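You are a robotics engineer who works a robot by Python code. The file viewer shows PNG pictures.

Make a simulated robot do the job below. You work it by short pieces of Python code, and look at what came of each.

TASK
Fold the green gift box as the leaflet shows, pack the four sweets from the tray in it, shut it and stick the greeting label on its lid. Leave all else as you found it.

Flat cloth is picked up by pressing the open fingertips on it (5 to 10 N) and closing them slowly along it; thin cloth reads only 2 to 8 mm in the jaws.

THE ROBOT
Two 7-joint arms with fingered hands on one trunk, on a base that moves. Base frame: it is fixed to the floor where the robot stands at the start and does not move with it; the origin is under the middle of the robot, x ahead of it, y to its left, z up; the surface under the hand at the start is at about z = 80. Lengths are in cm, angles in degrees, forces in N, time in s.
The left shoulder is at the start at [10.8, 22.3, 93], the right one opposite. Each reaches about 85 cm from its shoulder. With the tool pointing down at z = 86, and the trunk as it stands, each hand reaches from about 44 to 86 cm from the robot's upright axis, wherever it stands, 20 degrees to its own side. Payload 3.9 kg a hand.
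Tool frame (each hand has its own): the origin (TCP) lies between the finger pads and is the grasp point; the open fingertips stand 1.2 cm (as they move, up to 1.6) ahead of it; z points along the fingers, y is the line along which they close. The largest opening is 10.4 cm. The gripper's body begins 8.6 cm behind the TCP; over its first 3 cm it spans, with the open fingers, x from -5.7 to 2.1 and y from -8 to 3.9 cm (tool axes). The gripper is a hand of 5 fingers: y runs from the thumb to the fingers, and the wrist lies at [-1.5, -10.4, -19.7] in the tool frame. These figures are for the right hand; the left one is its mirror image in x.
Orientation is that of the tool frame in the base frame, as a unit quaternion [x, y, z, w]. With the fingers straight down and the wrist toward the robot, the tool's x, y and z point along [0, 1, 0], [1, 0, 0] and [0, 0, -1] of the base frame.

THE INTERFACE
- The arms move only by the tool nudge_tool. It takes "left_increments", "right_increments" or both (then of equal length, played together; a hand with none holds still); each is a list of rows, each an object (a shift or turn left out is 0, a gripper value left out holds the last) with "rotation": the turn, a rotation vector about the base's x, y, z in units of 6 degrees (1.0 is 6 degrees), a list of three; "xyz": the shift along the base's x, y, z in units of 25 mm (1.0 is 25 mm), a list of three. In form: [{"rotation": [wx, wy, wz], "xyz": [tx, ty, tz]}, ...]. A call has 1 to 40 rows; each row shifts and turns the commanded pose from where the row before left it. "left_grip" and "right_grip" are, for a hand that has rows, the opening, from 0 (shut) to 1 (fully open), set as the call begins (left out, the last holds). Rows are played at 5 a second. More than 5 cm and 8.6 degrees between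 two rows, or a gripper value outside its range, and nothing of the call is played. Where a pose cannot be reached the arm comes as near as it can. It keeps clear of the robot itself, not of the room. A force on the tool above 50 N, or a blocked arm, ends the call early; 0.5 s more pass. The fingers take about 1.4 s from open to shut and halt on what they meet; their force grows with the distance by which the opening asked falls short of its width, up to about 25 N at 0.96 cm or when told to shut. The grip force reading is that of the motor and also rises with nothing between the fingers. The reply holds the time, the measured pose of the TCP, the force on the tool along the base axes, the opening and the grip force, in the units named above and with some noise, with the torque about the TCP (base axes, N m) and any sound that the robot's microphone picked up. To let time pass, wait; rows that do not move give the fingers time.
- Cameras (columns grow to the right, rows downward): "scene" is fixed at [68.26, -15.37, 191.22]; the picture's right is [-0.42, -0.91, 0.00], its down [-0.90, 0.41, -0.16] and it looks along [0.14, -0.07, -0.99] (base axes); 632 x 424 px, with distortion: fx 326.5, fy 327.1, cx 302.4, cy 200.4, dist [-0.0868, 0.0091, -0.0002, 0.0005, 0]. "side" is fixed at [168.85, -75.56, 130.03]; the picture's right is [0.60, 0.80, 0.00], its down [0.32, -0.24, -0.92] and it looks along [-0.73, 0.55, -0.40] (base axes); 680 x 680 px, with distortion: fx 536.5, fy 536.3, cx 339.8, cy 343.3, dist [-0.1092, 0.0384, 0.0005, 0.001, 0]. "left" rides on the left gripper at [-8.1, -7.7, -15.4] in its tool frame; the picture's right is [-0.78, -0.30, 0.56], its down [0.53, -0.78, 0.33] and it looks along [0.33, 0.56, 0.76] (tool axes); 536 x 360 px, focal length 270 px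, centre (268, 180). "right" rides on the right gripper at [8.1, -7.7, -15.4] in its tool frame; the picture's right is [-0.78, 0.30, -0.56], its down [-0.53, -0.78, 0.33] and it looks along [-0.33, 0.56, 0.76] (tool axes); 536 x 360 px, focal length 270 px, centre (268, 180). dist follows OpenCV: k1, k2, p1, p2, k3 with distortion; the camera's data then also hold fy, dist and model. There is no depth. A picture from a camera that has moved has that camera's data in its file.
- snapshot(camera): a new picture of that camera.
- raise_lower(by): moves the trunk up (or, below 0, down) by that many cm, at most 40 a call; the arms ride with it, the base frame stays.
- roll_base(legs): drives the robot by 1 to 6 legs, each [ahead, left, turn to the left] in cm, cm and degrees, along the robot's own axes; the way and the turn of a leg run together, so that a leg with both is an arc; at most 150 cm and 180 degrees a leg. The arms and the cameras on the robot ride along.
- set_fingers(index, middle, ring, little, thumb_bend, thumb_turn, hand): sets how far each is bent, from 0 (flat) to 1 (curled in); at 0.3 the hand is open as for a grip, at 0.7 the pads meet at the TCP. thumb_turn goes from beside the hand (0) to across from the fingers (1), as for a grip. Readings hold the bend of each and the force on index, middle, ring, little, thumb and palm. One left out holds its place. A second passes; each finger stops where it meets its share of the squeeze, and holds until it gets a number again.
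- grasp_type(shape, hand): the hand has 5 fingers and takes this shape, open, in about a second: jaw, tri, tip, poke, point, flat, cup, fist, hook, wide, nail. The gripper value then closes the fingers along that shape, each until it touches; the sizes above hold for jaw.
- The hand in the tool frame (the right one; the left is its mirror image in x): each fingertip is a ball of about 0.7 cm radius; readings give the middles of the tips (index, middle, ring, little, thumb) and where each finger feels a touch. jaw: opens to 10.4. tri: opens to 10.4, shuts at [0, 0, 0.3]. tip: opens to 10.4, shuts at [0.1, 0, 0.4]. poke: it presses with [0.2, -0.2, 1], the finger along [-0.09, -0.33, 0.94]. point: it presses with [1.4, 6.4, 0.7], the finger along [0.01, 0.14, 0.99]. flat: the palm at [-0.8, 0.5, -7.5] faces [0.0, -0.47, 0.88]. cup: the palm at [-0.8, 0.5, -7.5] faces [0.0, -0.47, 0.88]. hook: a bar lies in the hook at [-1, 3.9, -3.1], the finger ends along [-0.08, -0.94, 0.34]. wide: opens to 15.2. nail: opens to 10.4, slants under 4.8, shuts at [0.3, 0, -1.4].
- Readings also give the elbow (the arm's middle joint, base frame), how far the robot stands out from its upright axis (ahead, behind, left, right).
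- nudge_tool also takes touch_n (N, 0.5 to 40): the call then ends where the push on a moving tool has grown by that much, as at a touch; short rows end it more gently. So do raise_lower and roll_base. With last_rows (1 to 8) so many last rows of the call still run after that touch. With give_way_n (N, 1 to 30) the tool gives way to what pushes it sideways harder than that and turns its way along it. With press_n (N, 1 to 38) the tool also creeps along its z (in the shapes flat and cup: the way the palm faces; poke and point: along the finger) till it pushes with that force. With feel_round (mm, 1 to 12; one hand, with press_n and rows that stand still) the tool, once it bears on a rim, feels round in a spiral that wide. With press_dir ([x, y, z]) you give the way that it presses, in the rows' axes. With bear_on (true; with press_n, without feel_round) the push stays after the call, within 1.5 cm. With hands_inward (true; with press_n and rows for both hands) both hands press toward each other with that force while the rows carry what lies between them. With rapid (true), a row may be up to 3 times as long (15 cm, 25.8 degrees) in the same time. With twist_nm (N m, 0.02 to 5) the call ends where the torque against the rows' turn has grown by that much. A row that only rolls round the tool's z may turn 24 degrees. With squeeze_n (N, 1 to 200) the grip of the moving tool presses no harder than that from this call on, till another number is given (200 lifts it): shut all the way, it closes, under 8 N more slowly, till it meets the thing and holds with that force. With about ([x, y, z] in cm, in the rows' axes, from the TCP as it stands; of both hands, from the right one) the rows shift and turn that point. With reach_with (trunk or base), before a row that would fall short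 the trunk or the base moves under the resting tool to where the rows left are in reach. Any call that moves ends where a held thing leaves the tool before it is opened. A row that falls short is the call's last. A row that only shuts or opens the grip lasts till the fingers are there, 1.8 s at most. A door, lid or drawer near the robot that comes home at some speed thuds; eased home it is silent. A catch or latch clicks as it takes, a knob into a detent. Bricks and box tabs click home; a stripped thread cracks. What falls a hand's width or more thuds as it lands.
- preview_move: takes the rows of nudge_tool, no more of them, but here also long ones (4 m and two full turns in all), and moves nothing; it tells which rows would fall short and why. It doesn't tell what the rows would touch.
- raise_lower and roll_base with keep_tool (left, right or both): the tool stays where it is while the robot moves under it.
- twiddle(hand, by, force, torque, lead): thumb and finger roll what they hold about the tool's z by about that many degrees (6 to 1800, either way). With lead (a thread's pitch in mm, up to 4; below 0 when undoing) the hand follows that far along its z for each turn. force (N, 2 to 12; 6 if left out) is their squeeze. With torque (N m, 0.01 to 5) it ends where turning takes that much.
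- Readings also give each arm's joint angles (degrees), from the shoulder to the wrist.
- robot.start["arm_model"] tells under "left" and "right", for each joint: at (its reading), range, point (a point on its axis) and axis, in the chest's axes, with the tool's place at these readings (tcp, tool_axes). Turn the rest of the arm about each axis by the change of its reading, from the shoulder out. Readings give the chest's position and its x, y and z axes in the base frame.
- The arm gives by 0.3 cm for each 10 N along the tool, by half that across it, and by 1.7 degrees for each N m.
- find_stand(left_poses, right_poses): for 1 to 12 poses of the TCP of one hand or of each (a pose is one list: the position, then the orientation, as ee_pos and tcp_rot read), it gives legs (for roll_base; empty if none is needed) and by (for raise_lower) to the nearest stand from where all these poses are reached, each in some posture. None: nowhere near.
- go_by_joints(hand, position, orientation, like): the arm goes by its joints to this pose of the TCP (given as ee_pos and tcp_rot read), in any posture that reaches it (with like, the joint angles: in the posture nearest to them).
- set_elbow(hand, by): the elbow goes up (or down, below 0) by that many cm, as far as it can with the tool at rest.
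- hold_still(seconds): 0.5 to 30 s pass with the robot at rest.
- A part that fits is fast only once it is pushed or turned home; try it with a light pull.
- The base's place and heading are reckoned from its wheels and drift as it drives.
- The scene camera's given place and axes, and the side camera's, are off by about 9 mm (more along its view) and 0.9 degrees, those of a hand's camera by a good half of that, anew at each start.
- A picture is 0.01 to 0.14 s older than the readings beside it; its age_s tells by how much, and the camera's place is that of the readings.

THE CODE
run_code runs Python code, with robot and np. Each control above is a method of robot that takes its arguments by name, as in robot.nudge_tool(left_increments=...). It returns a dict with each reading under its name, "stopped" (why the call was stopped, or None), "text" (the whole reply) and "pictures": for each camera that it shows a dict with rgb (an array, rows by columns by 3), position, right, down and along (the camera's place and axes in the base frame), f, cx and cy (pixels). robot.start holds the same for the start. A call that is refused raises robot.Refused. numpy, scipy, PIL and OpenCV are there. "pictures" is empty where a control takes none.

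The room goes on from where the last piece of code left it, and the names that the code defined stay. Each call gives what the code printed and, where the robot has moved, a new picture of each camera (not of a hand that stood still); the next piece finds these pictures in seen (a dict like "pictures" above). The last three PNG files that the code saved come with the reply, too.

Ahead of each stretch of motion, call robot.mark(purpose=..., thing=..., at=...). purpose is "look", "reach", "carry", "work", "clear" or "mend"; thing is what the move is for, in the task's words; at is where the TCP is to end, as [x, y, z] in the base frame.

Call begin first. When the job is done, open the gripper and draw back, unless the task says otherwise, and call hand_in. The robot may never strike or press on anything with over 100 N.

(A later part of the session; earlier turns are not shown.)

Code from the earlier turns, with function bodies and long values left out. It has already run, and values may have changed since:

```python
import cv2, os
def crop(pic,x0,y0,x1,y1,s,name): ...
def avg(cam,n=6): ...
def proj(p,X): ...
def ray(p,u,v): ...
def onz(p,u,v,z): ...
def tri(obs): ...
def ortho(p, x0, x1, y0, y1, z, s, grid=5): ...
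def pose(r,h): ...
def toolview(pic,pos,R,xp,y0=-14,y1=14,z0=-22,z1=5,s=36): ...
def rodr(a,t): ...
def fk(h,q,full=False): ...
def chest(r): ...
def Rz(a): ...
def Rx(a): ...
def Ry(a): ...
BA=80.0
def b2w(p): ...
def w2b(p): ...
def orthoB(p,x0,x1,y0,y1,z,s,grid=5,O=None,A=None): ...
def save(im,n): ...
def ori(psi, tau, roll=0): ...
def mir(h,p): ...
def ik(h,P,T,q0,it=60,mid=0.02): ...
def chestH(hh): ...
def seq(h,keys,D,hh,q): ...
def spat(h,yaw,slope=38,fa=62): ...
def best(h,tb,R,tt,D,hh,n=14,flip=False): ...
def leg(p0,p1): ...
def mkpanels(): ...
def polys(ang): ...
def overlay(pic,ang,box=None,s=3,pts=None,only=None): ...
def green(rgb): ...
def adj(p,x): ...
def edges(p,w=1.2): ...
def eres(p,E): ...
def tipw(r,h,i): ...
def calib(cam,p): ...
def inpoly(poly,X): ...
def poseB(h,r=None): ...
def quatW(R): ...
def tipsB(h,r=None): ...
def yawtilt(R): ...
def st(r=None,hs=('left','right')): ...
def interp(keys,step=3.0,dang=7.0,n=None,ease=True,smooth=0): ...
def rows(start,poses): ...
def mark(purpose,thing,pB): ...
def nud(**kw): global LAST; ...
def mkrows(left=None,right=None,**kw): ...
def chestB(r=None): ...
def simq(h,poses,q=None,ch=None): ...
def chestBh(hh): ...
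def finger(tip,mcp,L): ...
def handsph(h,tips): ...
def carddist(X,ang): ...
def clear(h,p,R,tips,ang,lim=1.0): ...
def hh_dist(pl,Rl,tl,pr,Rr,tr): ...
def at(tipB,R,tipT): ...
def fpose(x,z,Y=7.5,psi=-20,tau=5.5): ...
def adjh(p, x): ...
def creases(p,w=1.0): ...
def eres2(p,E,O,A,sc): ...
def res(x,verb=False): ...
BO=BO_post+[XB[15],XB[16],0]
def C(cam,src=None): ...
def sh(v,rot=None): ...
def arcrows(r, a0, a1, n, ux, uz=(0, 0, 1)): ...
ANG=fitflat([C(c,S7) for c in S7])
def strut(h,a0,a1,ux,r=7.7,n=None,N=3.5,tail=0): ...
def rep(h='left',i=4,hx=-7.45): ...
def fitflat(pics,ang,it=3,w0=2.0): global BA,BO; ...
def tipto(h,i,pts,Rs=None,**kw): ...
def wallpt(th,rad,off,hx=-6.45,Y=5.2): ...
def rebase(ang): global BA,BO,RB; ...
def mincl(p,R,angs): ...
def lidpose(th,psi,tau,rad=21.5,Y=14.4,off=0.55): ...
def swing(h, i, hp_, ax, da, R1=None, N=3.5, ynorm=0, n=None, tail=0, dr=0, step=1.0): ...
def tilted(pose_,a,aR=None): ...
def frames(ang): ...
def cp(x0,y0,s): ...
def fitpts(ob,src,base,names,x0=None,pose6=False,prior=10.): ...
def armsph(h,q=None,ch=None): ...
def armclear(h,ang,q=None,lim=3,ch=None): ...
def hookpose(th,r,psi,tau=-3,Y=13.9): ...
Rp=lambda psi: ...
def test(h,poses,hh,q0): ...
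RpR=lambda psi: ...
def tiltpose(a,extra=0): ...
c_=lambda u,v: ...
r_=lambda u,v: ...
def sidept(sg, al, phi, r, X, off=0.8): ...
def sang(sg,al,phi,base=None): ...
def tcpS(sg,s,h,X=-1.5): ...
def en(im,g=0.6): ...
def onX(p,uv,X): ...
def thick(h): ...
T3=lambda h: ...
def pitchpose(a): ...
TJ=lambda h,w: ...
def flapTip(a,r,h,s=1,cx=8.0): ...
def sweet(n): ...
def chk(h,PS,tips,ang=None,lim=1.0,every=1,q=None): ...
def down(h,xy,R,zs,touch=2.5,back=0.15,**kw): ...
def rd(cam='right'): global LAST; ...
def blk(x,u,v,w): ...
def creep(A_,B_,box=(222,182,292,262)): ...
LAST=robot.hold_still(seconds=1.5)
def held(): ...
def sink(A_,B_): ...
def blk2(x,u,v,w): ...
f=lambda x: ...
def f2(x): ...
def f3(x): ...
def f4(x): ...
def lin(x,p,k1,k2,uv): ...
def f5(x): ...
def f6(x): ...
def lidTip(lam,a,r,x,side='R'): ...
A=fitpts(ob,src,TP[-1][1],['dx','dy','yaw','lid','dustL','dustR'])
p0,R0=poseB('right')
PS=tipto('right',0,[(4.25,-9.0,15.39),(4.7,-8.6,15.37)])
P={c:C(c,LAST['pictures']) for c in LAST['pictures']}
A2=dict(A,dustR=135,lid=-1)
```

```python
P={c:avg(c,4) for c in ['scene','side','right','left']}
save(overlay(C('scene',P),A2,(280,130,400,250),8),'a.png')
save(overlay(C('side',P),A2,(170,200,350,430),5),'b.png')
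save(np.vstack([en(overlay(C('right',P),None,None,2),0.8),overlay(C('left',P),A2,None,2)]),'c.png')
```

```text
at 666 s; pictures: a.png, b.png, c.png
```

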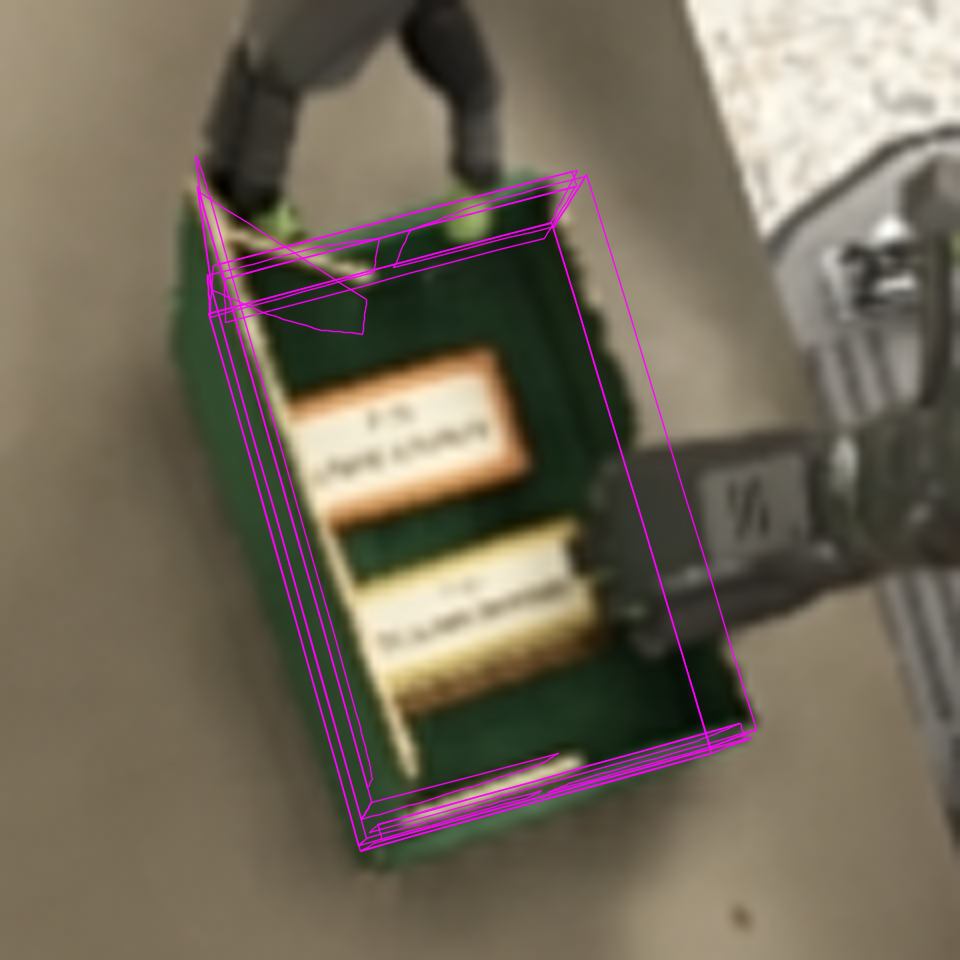

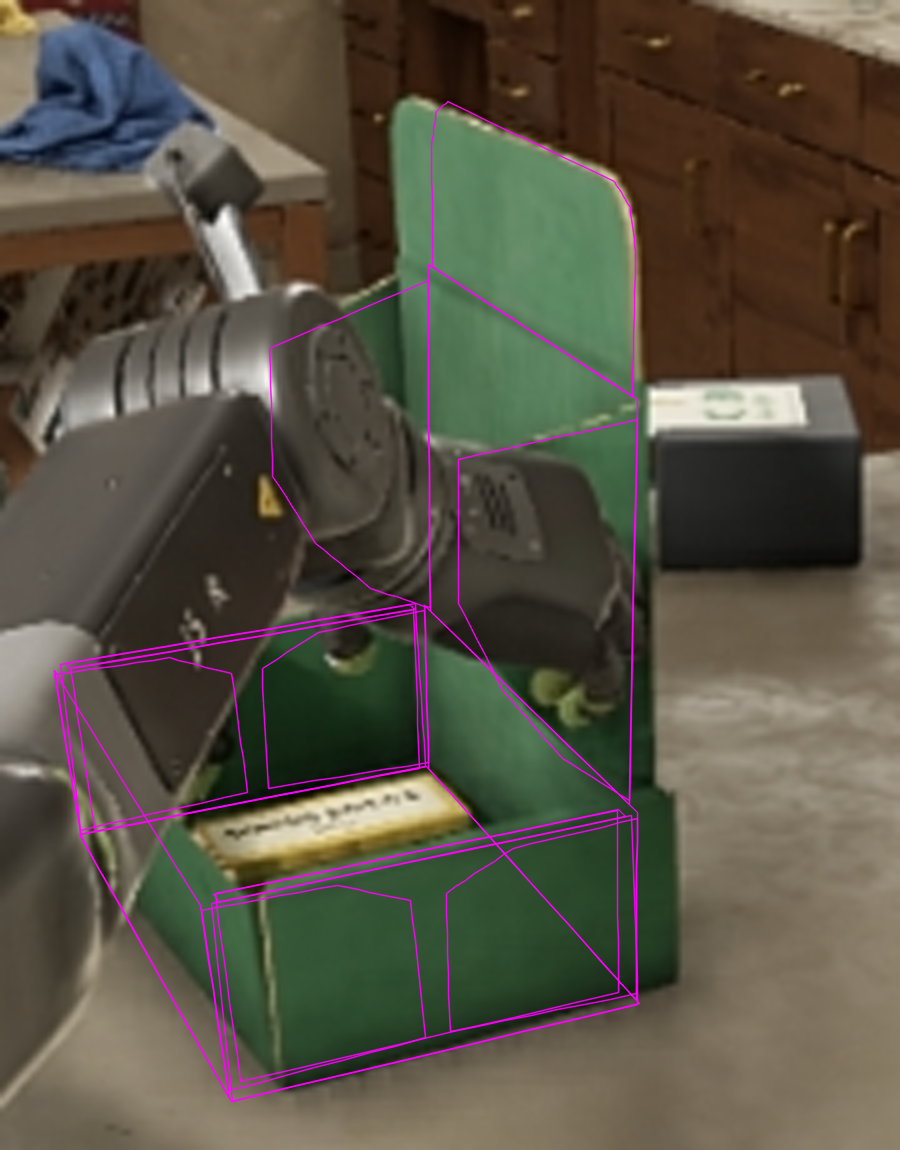

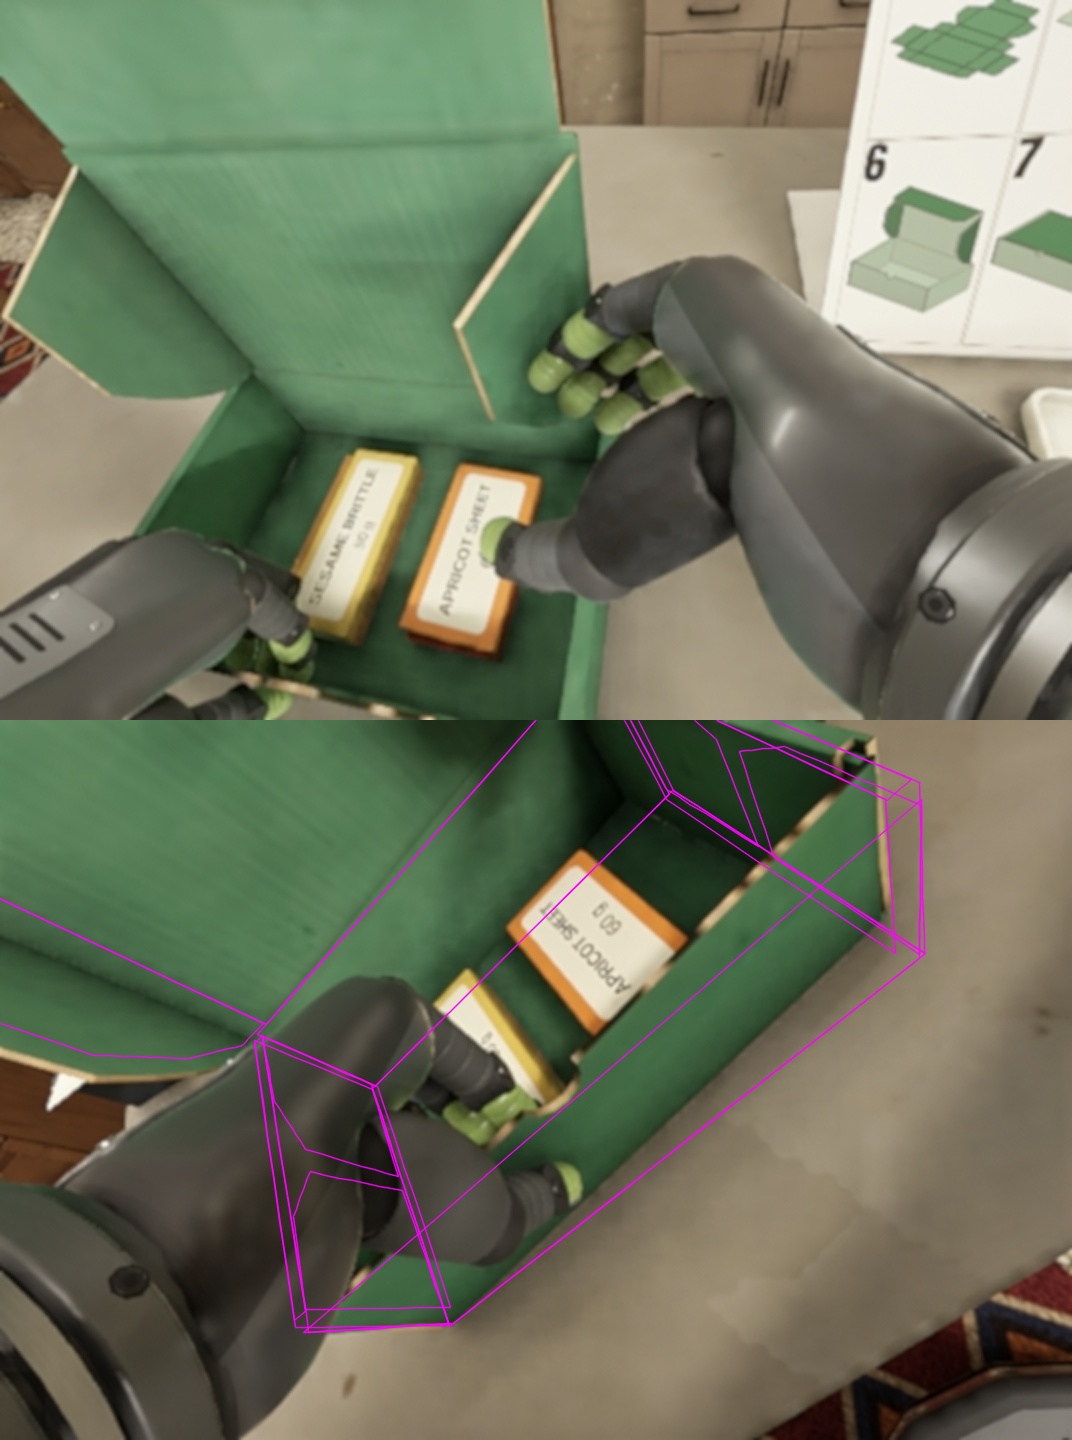

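```python
r2=cp(0,0,2);sd=cp(170,200,5);sc=cp(280,130,8)
ob=[('right','lid',(30.8,11.05),r2(63,149)),('right','lid',(30.8,-11.05),r2(577,132)),('right','dustL',(30.1,11.05),r2(76,168)),('right','dustL',(27.75,17.85),r2(6,316)),
('right','dustR',(30.1,-11.05),r2(573,157)),('right','dustR',(27.75,-17.85),r2(458,326)),('right','dustR',(22.3,-17.85),r2(492,418)),('right','dustL',(22.3,17.85),r2(110,395)),('right','lid',(15.55,11.05),r2(255,372)),
('side','sideR',(7.75,-19.85),sd(675,793)),('side','sideR',(7.75,-12.05),sd(678,983)),('side','sideR',(-7.75,-12.05),sd(281,1088)),
('scene','tuck',(37.9,8.6),sc(411,765)),('scene','dustL',(27.75,17.85),sc(582,762)),('scene','dustR',(27.75,-17.85),sc(375,276)),
('left','front',(-15.5,-11.8),r2(868,42)),('left','base',(-7.8,-12.05),r2(888,195))]
A3=fitpts(ob,P,dict(A2),['lid','dustL','dustR'],x0=[0,0,0,0,0,0],pose6=True)
A4=fitpts(ob,P,dict(A2),['dx','dy','yaw','lid','dustL','dustR'])
save(overlay(C('scene',P),A3,(280,130,400,250),6),'a.png')
save(overlay(C('side',P),A3,(170,200,350,430),4),'b.png')
save(np.vstack([overlay(C('right',P),A3,None,2),overlay(C('left',P),A3,None,2)]),'c.png')
print(np.round(polys(A3)['base'],2))
st(hs=('left',))
```

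```text
rms 1.41 {'lid': np.float64(1.5), 'dustL': np.float64(91.1), 'dustR': np.float64(117.9)} [ 0.5  0.7  0.3 -0.1 -0.   5.8]
rms 1.69 {'dx': np.float64(0.1), 'dy': np.float64(0.8), 'yaw': np.float64(7.0), 'lid': np.float64(1.0), 'dustL': np.float64(89.7), 'dustR': np.float64(118.8)} []
[[ -6.34 -12.03   0.4 ]
 [  9.16 -10.34   0.4 ]
 [  6.55  13.62   0.38]
 [ -8.96  11.93   0.37]]
t 666.0 stopped: None
  left tcp [-7.8   3.19  4.14] ori [-8.3, 0.4, -0.4] F [ 0.4  2.  11.2] w 0.0 ff [17.4, 5.7, 1.5, 0.1, 23.8, 0.0] idx [-7.05  2.82  3.77] th [-8.42  3.02  3.96] q [109, 25, -112, 128, 50, -77, 106]
  * ['left_still pressing with: 16', 'left_touch: [[-0.41, 0.36, 0.43], [1.07, 0.03, 0.29], [2.62, -0.48, -0.06], -, [-0.07, -0.1, 0.26]]', 'right_touch: [[0.9, 3.64, 1.23], -, -, -, -]', "right joints allow a turn about the tool's z of: [130.0, -20.0]"]
at 666 s; pictures: a.png, b.png, c.png
```

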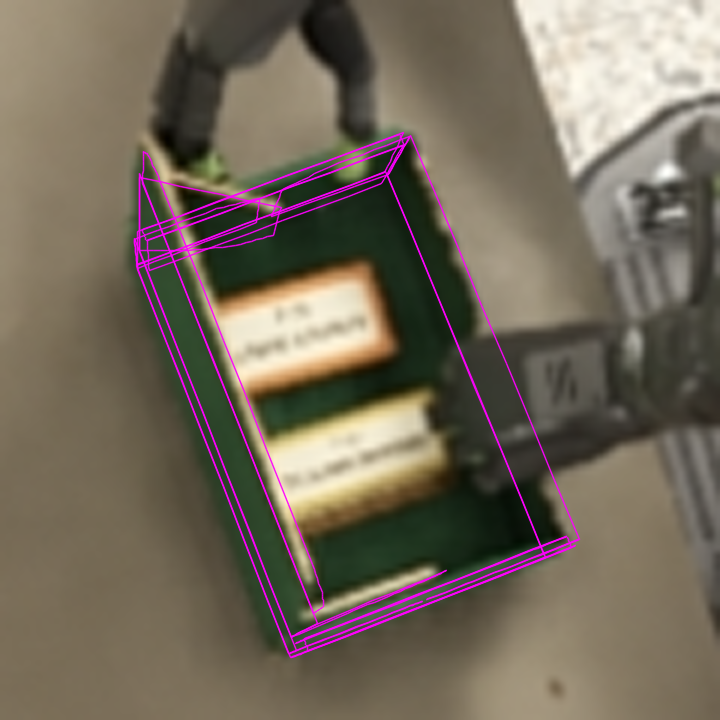

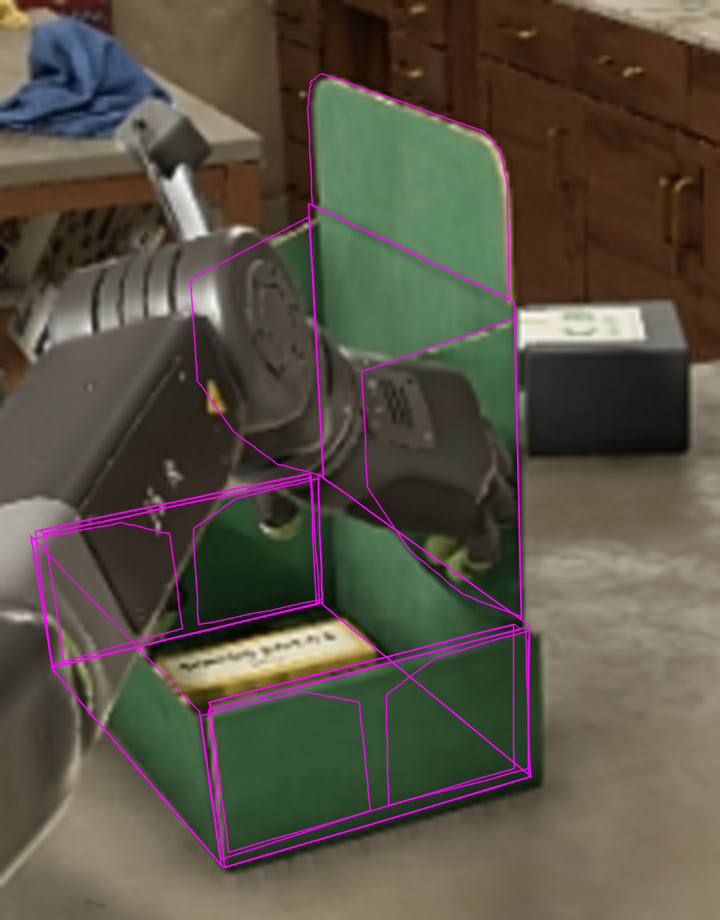

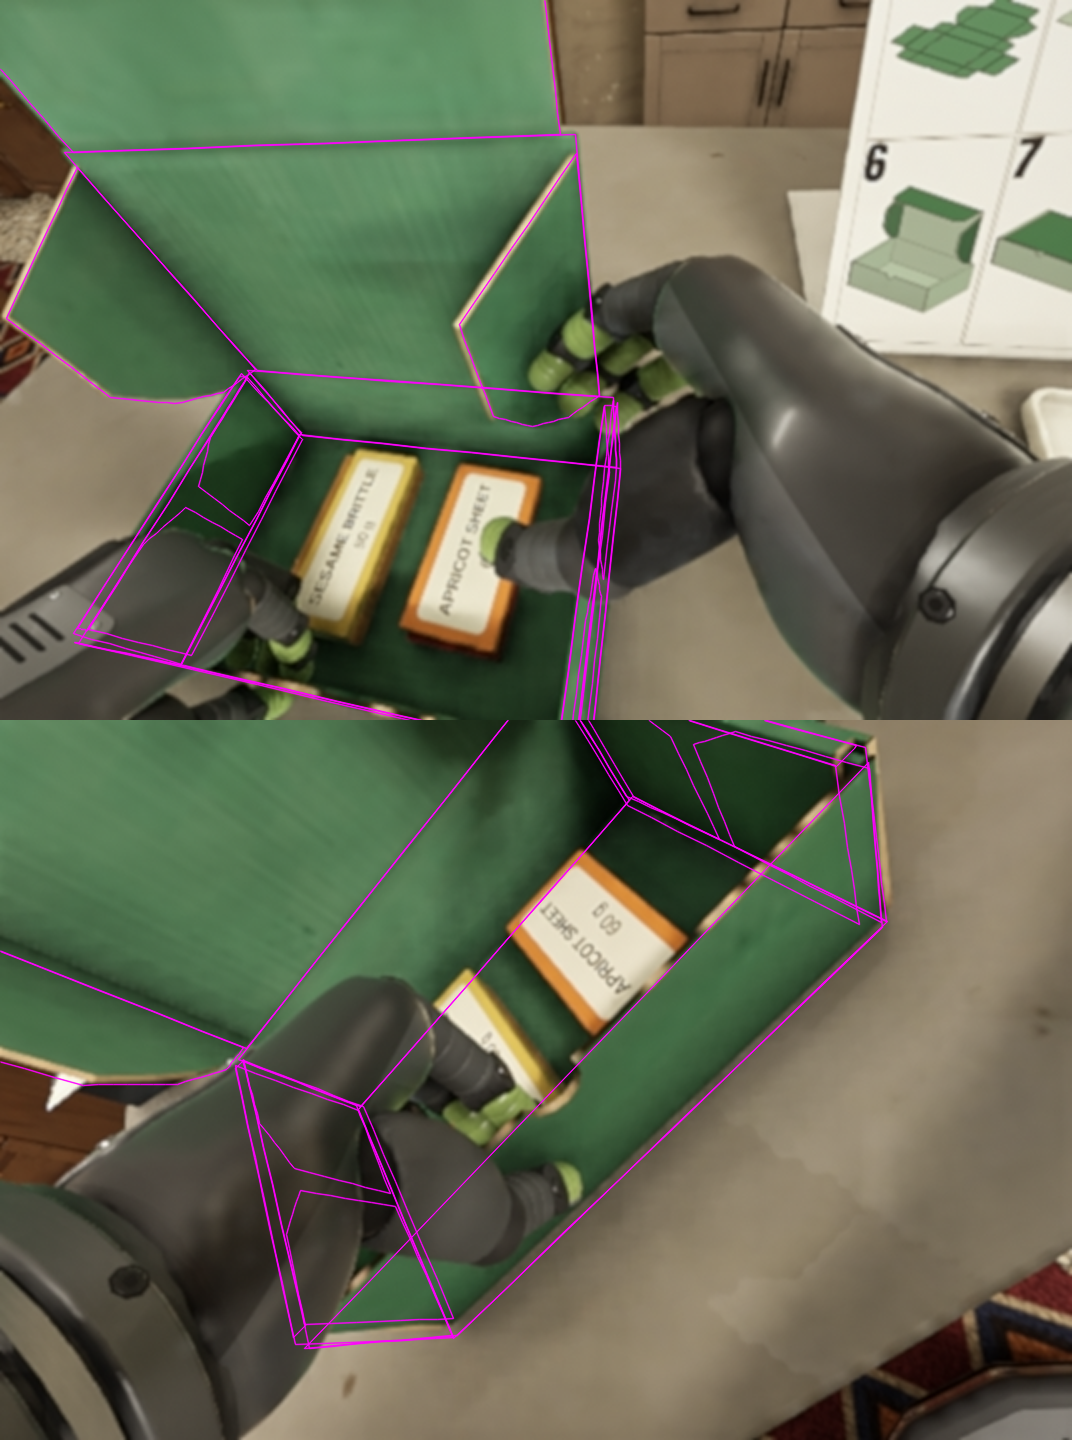

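```python
obR=[o for o in ob if o[0]=='right']
A5=fitpts(obR,P,dict(A4),['dx','dy','yaw','lid','dustL','dustR'])
ANG.update(dx=0.35,dy=0.72,yaw=6.2,lid=1.5,dustL=91,dustR=118);rebase(ANG)
st()
p0,R0=poseB('right');tt=np.array(LAST['right_fingertips'][0]);TT=np.array(LAST['right_fingertips'])
print(TT, clear('right',p0,R0,TT,ANG,1.0))
F=frames(ANG)['dustR'];print('tip in flap',F[0].T@(tipsB('right')[0]-F[1]))
for psi in (-6,5,15):
  for lam,a,r in [(0,120,5.5),(-2,128,5.7),(-4,135,5.7)]:
    q,Aa=lidTip(lam,a,r,23.8);R=ori(psi,0,45);p,_=at(q,R,tt)
    print(psi,a,np.round(q,2),clear('right',p,R,TT,Aa,0.8),hh_dist(*poseB('left'),np.array(LAST['left_fingertips']),p,R,TT),simq('right',[(p,R)]))
```

```text
rms 1.4 {'dx': np.float64(0.1), 'dy': np.float64(1.0), 'yaw': np.float64(6.2), 'lid': np.float64(0.8), 'dustL': np.float64(90.1), 'dustR': np.float64(116.5)} []
t 666.0 stopped: None
  left tcp [-7.84  3.33  4.14] ori [-14.5, 0.4, -0.4] F [ 0.6  2.  11.2] w 0.0 ff [17.4, 5.7, 1.5, 0.1, 23.8, 0.0] idx [-7.13  2.89  3.77] th [-8.47  3.24  3.96] q [109, 25, -112, 128, 50, -77, 106]
  right tcp [  0.36 -10.04  15.64] ori [-6.4, 0.1, 45.0] F [-0.7 -2.  -0.3] w 5.09 ff [1.5, 0.1, 0.1, 0.0, 0.0, 0.0] idx [ 3.86 -9.69 15.79] th [-2.96 -9.43 15.43] q [81, 56, -70, 117, 68, -46, 79]
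  * ['left_still pressing with: 16', 'left_touch: [[-0.41, 0.36, 0.43], [1.07, 0.03, 0.29], [2.62, -0.48, -0.06], -, [-0.07, -0.1, 0.26]]', 'right_touch: [[0.9, 3.64, 1.23], -, -, -, -]', "right joints allow a turn about the tool's z of: [130.0, -20.0]"]
[[ 0.63  3.44  0.42]
 [-0.98  3.21  0.26]
 [-2.7   3.17 -0.02]
 [-4.25  3.36 -1.2 ]
 [ 0.02 -3.36  0.31]] ['idx2/dustR 0.5', 'idx3/dustR -0.0']
tip in flap [ 23.43462527 -15.47126037  -0.68291455]
-6 120 [ 2.95 -9.04 16.17] ['idx2/dustR 0.5', 'idx3/dustR 0.0'] (9.2, 'palm', 'th3') [([81, 56, -69, 119, 68, -48, 80], 0.0, 0)]
-6 128 [ 3.42 -8.21 16.33] ['idx2/dustR 0.4', 'idx3/dustR 0.0'] (8.5, 'palm', 'th3') [([82, 55, -69, 118, 67, -48, 82], 0.0, 0)]
-6 135 [ 4.1  -7.62 16.46] ['idx2/dustR 0.3', 'idx3/dustR 0.0'] (8.2, 'palm', 'th3') [([82, 53, -69, 117, 66, -49, 82], 0.0, 0)]
5 120 [ 2.95 -9.04 16.17] ['idx2/dustR 0.3', 'idx3/dustR 0.0'] (10.4, 'palm', 'th3') [([82, 56, -69, 111, 88, -45, 55], 0.0, 0)]
5 128 [ 3.42 -8.21 16.33] ['idx2/dustR 0.2', 'idx3/dustR 0.0'] (9.8, 'palm', 'th3') [([83, 55, -70, 110, 87, -45, 57], 0.0, 0)]
5 135 [ 4.1  -7.62 16.46] ['idx2/dustR 0.1', 'idx3/dustR 0.0', 'mid2/dustR 0.6', 'mid3/dustR 0.8'] (9.4, 'palm', 'th3') [([83, 53, -70, 109, 86, -45, 57], 0.0, 0)]
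15 120 [ 2.95 -9.04 16.17] ['idx2/dustR 0.1', 'idx3/dustR 0.0'] (11.6, 'palm', 'th3') [([81, 54, -67, 103, 104, -49, 34], 0.0, 0)]
15 128 [ 3.42 -8.21 16.33] ['idx2/dustR 0.0', 'idx3/dustR 0.0', 'mid2/dustR 0.5', 'mid3/dustR 0.7'] (10.9, 'palm', 'th3') [([82, 52, -68, 102, 103, -49, 35], 0.0, 0)]
15 135 [ 4.1  -7.62 16.46] ['idx1/dustR 0.6', 'idx2/dustR -0.1', 'idx3/dustR 0.0', 'mid1/dustR 0.8', 'mid2/dustR 0.2', 'mid3/dustR 0.4'] (10.6, 'palm', 'th3') [([82, 51, -68, 101, 102, -49, 36], 0.0, 0)]
at 666 s; pictures: none, as the robot has not moved
```

```python
mark('work','green gift box: hold front wall, fold right dust flap',[0.7,-8.0,16.3])
nud(left_increments=[{}]*3,press_n=22,bear_on=True)
st(hs=('left',))
p0,R0=poseB('right')
PS=tipto('right',0,[(3.3,-9.35,16.0),(3.0,-8.95,16.15),(3.15,-8.55,16.25),(3.42,-8.2,16.3),(3.75,-7.9,16.35)])
nud(right_increments=rows((p0,R0),PS)+[{}])
st()
P={'right':avg('right',3)}
A2=dict(ANG,dustR=131,lid=-1)
save(overlay(C('right',P),A2,(0,0,400,260),3),'a.png')
```

```text
t 666.8 stopped: None
  left tcp [-7.85  3.17  4.06] ori [-14.5, 0.7, -0.5] F [-1.7  2.9 20. ] w 0.0 ff [16.8, 6.8, 1.9, 0.1, 25.7, 0.1] idx [-7.14  2.73  3.69] th [-8.48  3.07  3.88] q [109, 25, -112, 128, 49, -77, 106]
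  * ['left_mean force: [-3.04, -1.52, 16.01]', 'left_still pressing with: 22', 'left_touch: [[-0.36, 0.31, 0.44], [1.03, -0.1, 0.19], [2.7, -0.54, -0.12], -, [-0.15, -0.15, 0.14]]', 'right_mean force: [1.45, -0.65, -0.34]', 'right_touch: [[0.99, 3.44, 1.21], -, -, -, -]', "left joints allow a turn about the tool's z of: [60.0, -80.0]"]
t 668.2 stopped: None
  left tcp [-7.83  3.16  4.03] ori [-14.6, 0.9, -0.3] F [-2.7  2.7 23.1] w 0.0 ff [16.9, 6.7, 1.9, 0.1, 27.0, 0.1] idx [-7.12  2.72  3.66] th [-8.46  3.07  3.84] q [108, 25, -112, 128, 49, -77, 106]
  right tcp [ 0.1  -8.48 16.24] ori [-6.1, 0.3, 45.0] F [-1.1 -1.7  1.2] w 4.86 ff [1.9, 0.0, 0.0, 0.0, 0.1, 0.0] idx [ 3.21 -8.07 16.45] th [-3.21 -7.88 16.03] q [82, 54, -70, 118, 66, -48, 82]
  * ['left_still pressing with: 22', 'left_touch: [[-0.35, 0.22, 0.38], [0.99, -0.06, 0.16], [2.55, -0.49, -0.1], -, [-0.11, -0.1, 0.17]]', 'right_touch: [[0.93, 3.15, 1.17], -, -, -, -]', "right joints allow a turn about the tool's z of: [150.0, -30.0]"]
at 668 s; pictures: scene, right, side, a.png
```

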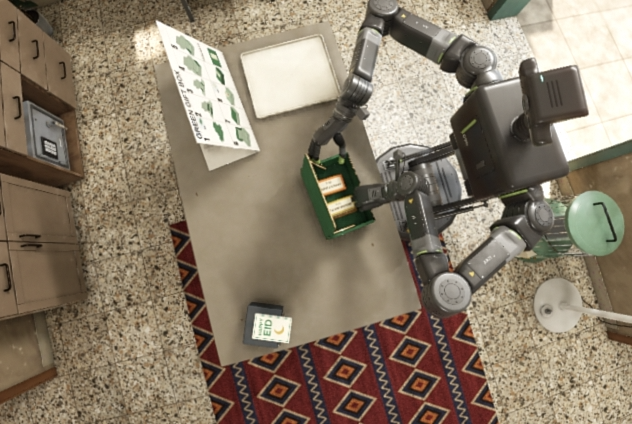

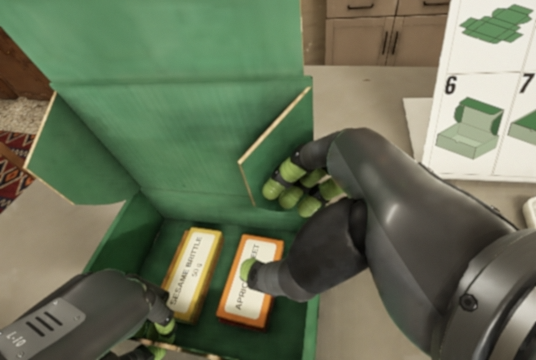

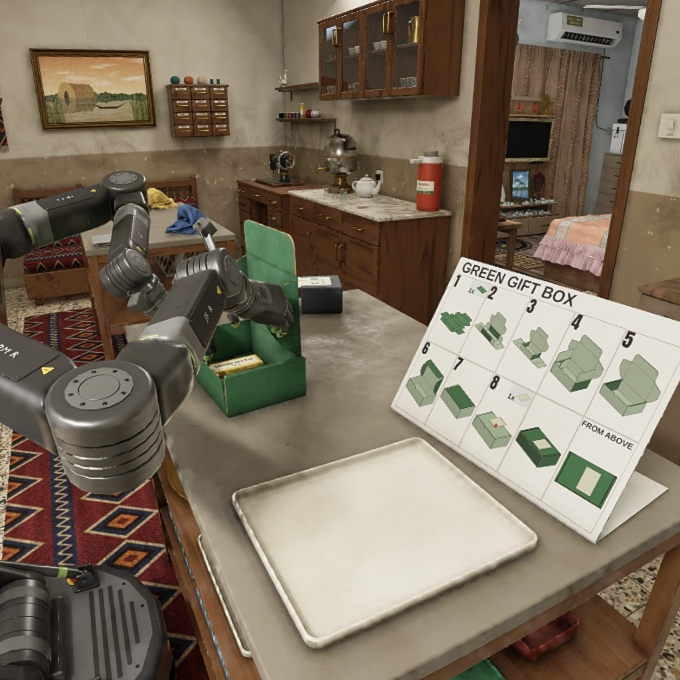

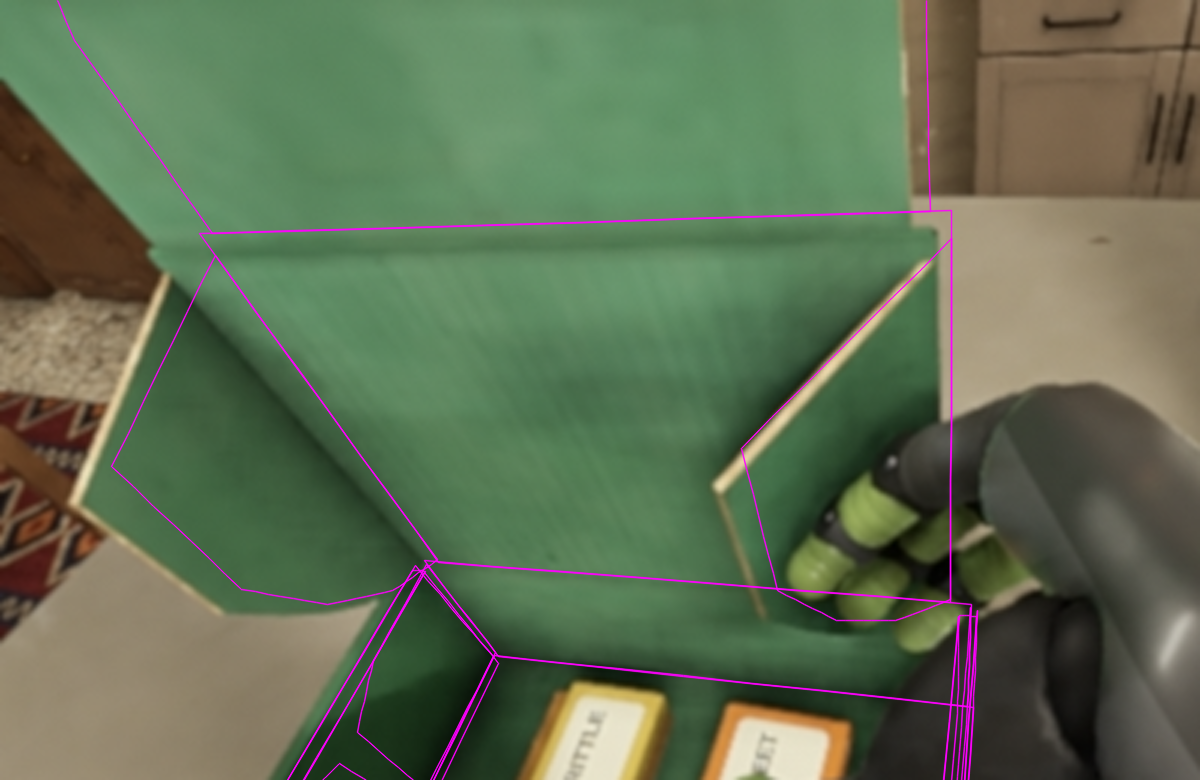

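```python
r3=cp(0,0,3)
ob=[('right','lid',(30.8,11.05),r3(150,246)),('right','lid',(30.8,-11.05),r3(937,228)),('right','dustL',(30.1,11.05),r3(168,275)),('right','dustL',(27.75,17.85),r3(74,505)),
('right','dustR',(30.1,-11.05),r3(926,263)),('right','dustR',(27.75,-17.85),r3(717,487)),('right','dustR',(22.3,-17.85),r3(765,618)),('right','dustL',(22.3,17.85),r3(222,611)),('right','lid',(15.55,11.05),r3(418,570))]
A5=fitpts(ob,P,dict(A2),['dx','dy','yaw','lid','dustL','dustR'])
save(overlay(C('right',P),A5,None,2),'a.png')
F=frames(A5)['dustR'];print('tip in flap',F[0].T@(tipsB('right')[0]-F[1]))
```

```text
rms 1.54 {'dx': np.float64(-0.4), 'dy': np.float64(0.5), 'yaw': np.float64(0.8), 'lid': np.float64(1.8), 'dustL': np.float64(90.5), 'dustR': np.float64(128.8)} []
tip in flap [ 24.11760328 -16.2112031   -0.8404489 ]
at 668 s; pictures: a.png
```

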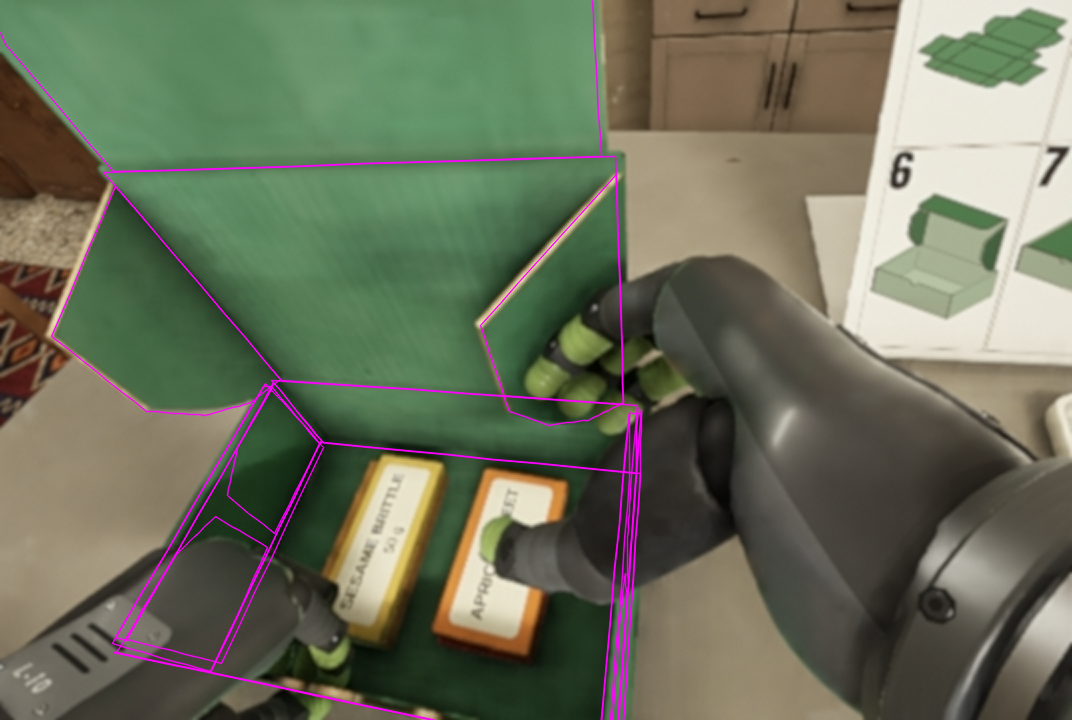

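```python
p0,R0=poseB('right')
PS=[(p0+np.array([0.15,0.42,0]),R0),(p0+np.array([0.38,0.82,0]),R0)]
nud(right_increments=rows((p0,R0),PS)+[{}])
st()
P={'right':avg('right',3)}
A2=dict(A5,dustR=135,lid=0.5)
save(overlay(C('right',P),A2,(0,0,400,260),3),'a.png')
```

```text
t 668.8 stopped: None
  left tcp [-7.83  3.16  4.03] ori [-14.6, 0.9, -0.3] F [-3.3  4.  22.2] w 0.0 ff [17.0, 6.7, 1.9, 0.0, 26.9, 0.0] idx [-7.12  2.72  3.66] th [-8.46  3.07  3.84] q [108, 25, -112, 128, 49, -77, 106]
  right tcp [ 0.56 -7.63 16.33] ori [-6.1, 0.4, 45.0] F [-1.  -1.5  1. ] w 5.01 ff [2.5, 0.0, 0.0, 0.1, 0.1, 0.0] idx [ 3.81 -7.3  16.52] th [-2.75 -7.02 16.11] q [82, 53, -70, 117, 64, -49, 83]
  * ['left_still pressing with: 22', 'left_touch: [[-0.45, 0.3, 0.39], [1.06, -0.13, 0.22], [2.61, -0.56, -0.08], -, [-0.03, -0.15, 0.18]]', 'right_touch: [[0.93, 3.91, 0.42], -, -, -, -]', "right joints allow a turn about the tool's z of: [150.0, -30.0]"]
at 669 s; pictures: scene, right, side, a.png
```

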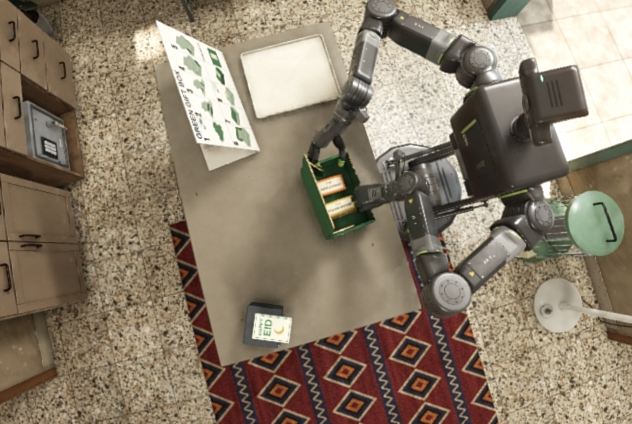

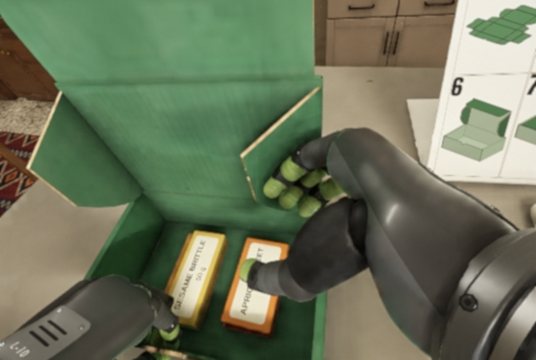

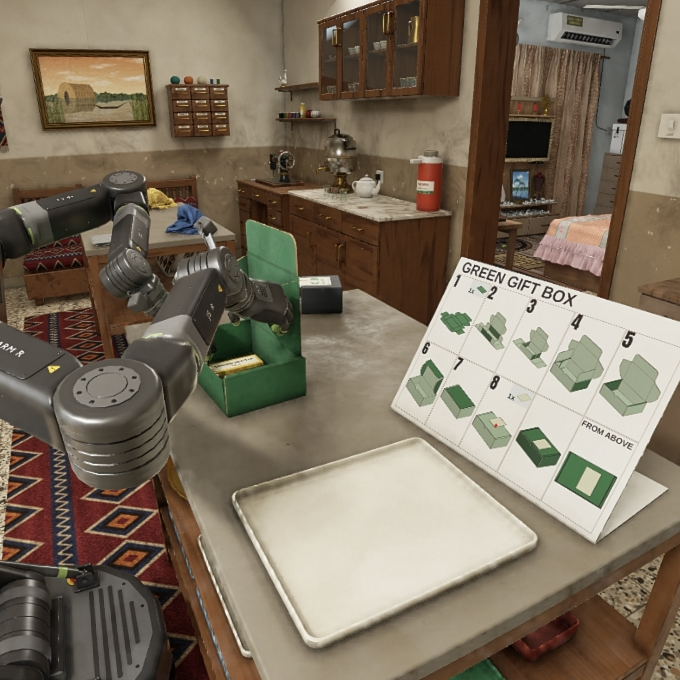

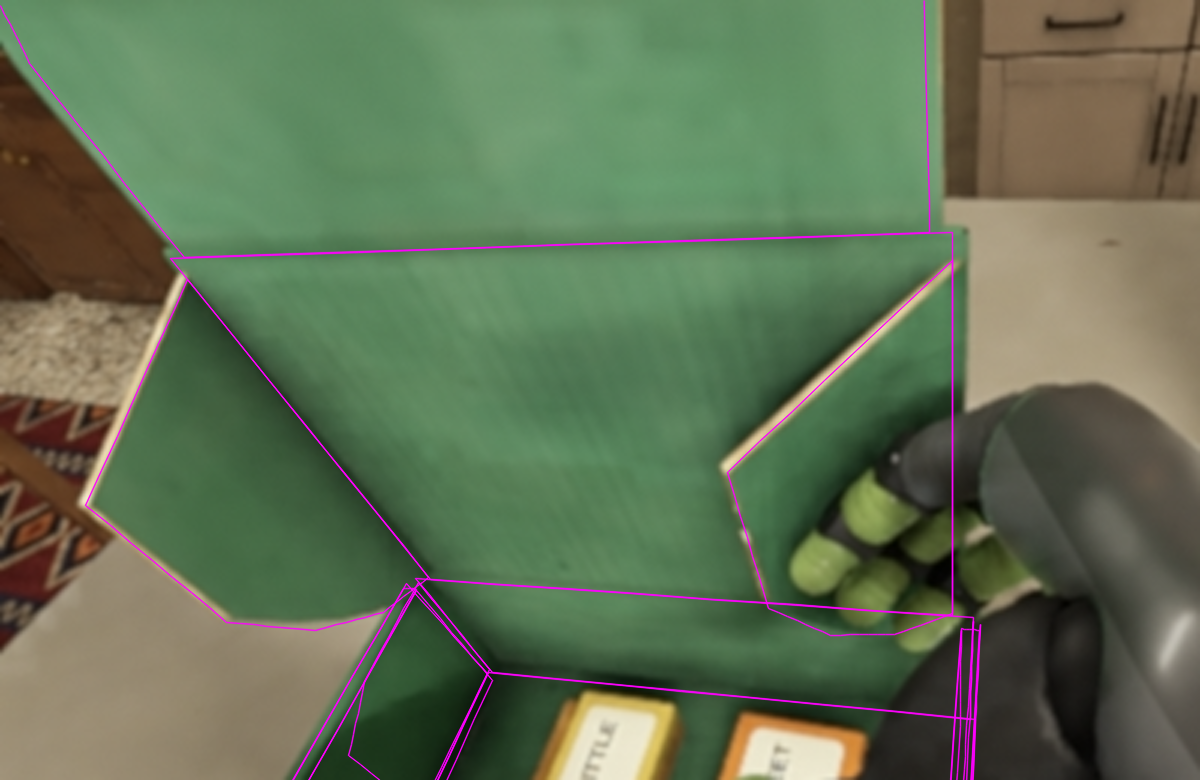

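```python
ANG.update(dx=-0.3,dy=0.3,yaw=0.6,lid=3,dustL=91,dustR=92);rebase(ANG)
p0,R0=poseB('right');tt=np.array(LAST['right_fingertips'][0]);TT=np.array(LAST['right_fingertips'])
print(np.round(tipsB('right')[0],2))
K=[at(q,R,tt) for q,R in [((2.8,-9.3,16.7),R0),((2.0,-11.3,17.2),R0),((1.7,-13.2,18.6),ori(-4,0,43)),((2.0,-14.0,21.5),ori(-2,0,40))]]
args,PS=mkrows(right=K,step=1.3,dang=4,smooth=1)
for (p,R) in PS['right']: print(np.round(p+R@tt,1),clear('right',p,R,TT,ANG,0.6),hh_dist(*poseB('left'),np.array(LAST['left_fingertips']),p,R,TT))
mark('clear','green gift box: right dust flap',PS['right'][-1][0])
nud(**args);st()
P={c:avg(c,3) for c in ['right','scene','left']}
save(overlay(C('right',P),ANG,None,2),'a.png')
save(overlay(C('scene',P),ANG,(280,130,400,250),6),'b.png')
```

```text
[ 4.03 -7.64 16.52]
[ 3.6 -8.3 16.6] ['idx1/dustR -0.9', 'idx2/dustR -0.8', 'mid1/dustR 0.6', 'mid2/dustR -0.9', 'mid3/dustR -0.4', 'ring2/dustR 0.1', 'ring3/dustR -0.8'] (8.2, 'palm', 'th3')
[ 3.  -9.2 16.7] ['idx1/dustR 0.0', 'idx2/dustR -0.8', 'idx3/dustR -0.2', 'mid2/dustR -0.5', 'mid3/dustR -0.7', 'ring3/dustR 0.0'] (9.0, 'palm', 'th3')
[  2.4 -10.2  16.9] ['idx2/dustR -0.6', 'idx3/dustR -0.8', 'mid3/dustR -0.3'] (10.0, 'palm', 'th3')
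[  2.1 -11.3  17.3] ['idx2/dustR 0.5', 'idx3/dustR -0.4'] (11.1, 'palm', 'th3')
[  1.8 -12.3  17.9] ['idx3/dustR 0.6'] (12.3, 'palm', 'th3')
[  1.8 -13.   18.7] [] (13.5, 'palm', 'th3')
[  1.8 -13.5  19.8] [] (14.1, 'cam', 'th3')
[  1.9 -13.8  20.8] [] (14.4, 'cam', 'th3')
[  2.  -14.   21.5] [] (14.7, 'cam', 'th3')
t 671.8 stopped: None
  left tcp [-7.49  2.94  4.02] ori [-15.2, 0.8, -0.5] F [-2.9  4.4 21.3] w 0.0 ff [16.9, 6.6, 1.8, 0.0, 27.0, 0.0] idx [-6.79  2.49  3.65] th [-8.13  2.85  3.83] q [108, 25, -112, 128, 49, -77, 106]
  right tcp [ -0.85 -14.65  20.61] ori [-2.1, -0.4, 40.2] F [ 0.3 -0.1  0.5] w 5.04 ff [0.0, 0.1, 0.1, 0.0, 0.0, 0.0] idx [  2.36 -14.07  20.72] th [ -4.2  -14.32  20.4 ] q [88, 61, -66, 114, 86, -54, 62]
  * ['left_still pressing with: 22', 'left_touch: [[-0.37, 0.28, 0.36], [0.95, -0.07, 0.19], [2.61, -0.43, -0.08], -, [-0.12, -0.08, 0.23]]', "right joints allow a turn about the tool's z of: [160.0, -190.0]"]
at 672 s; pictures: scene, right, side, a.png, b.png
```

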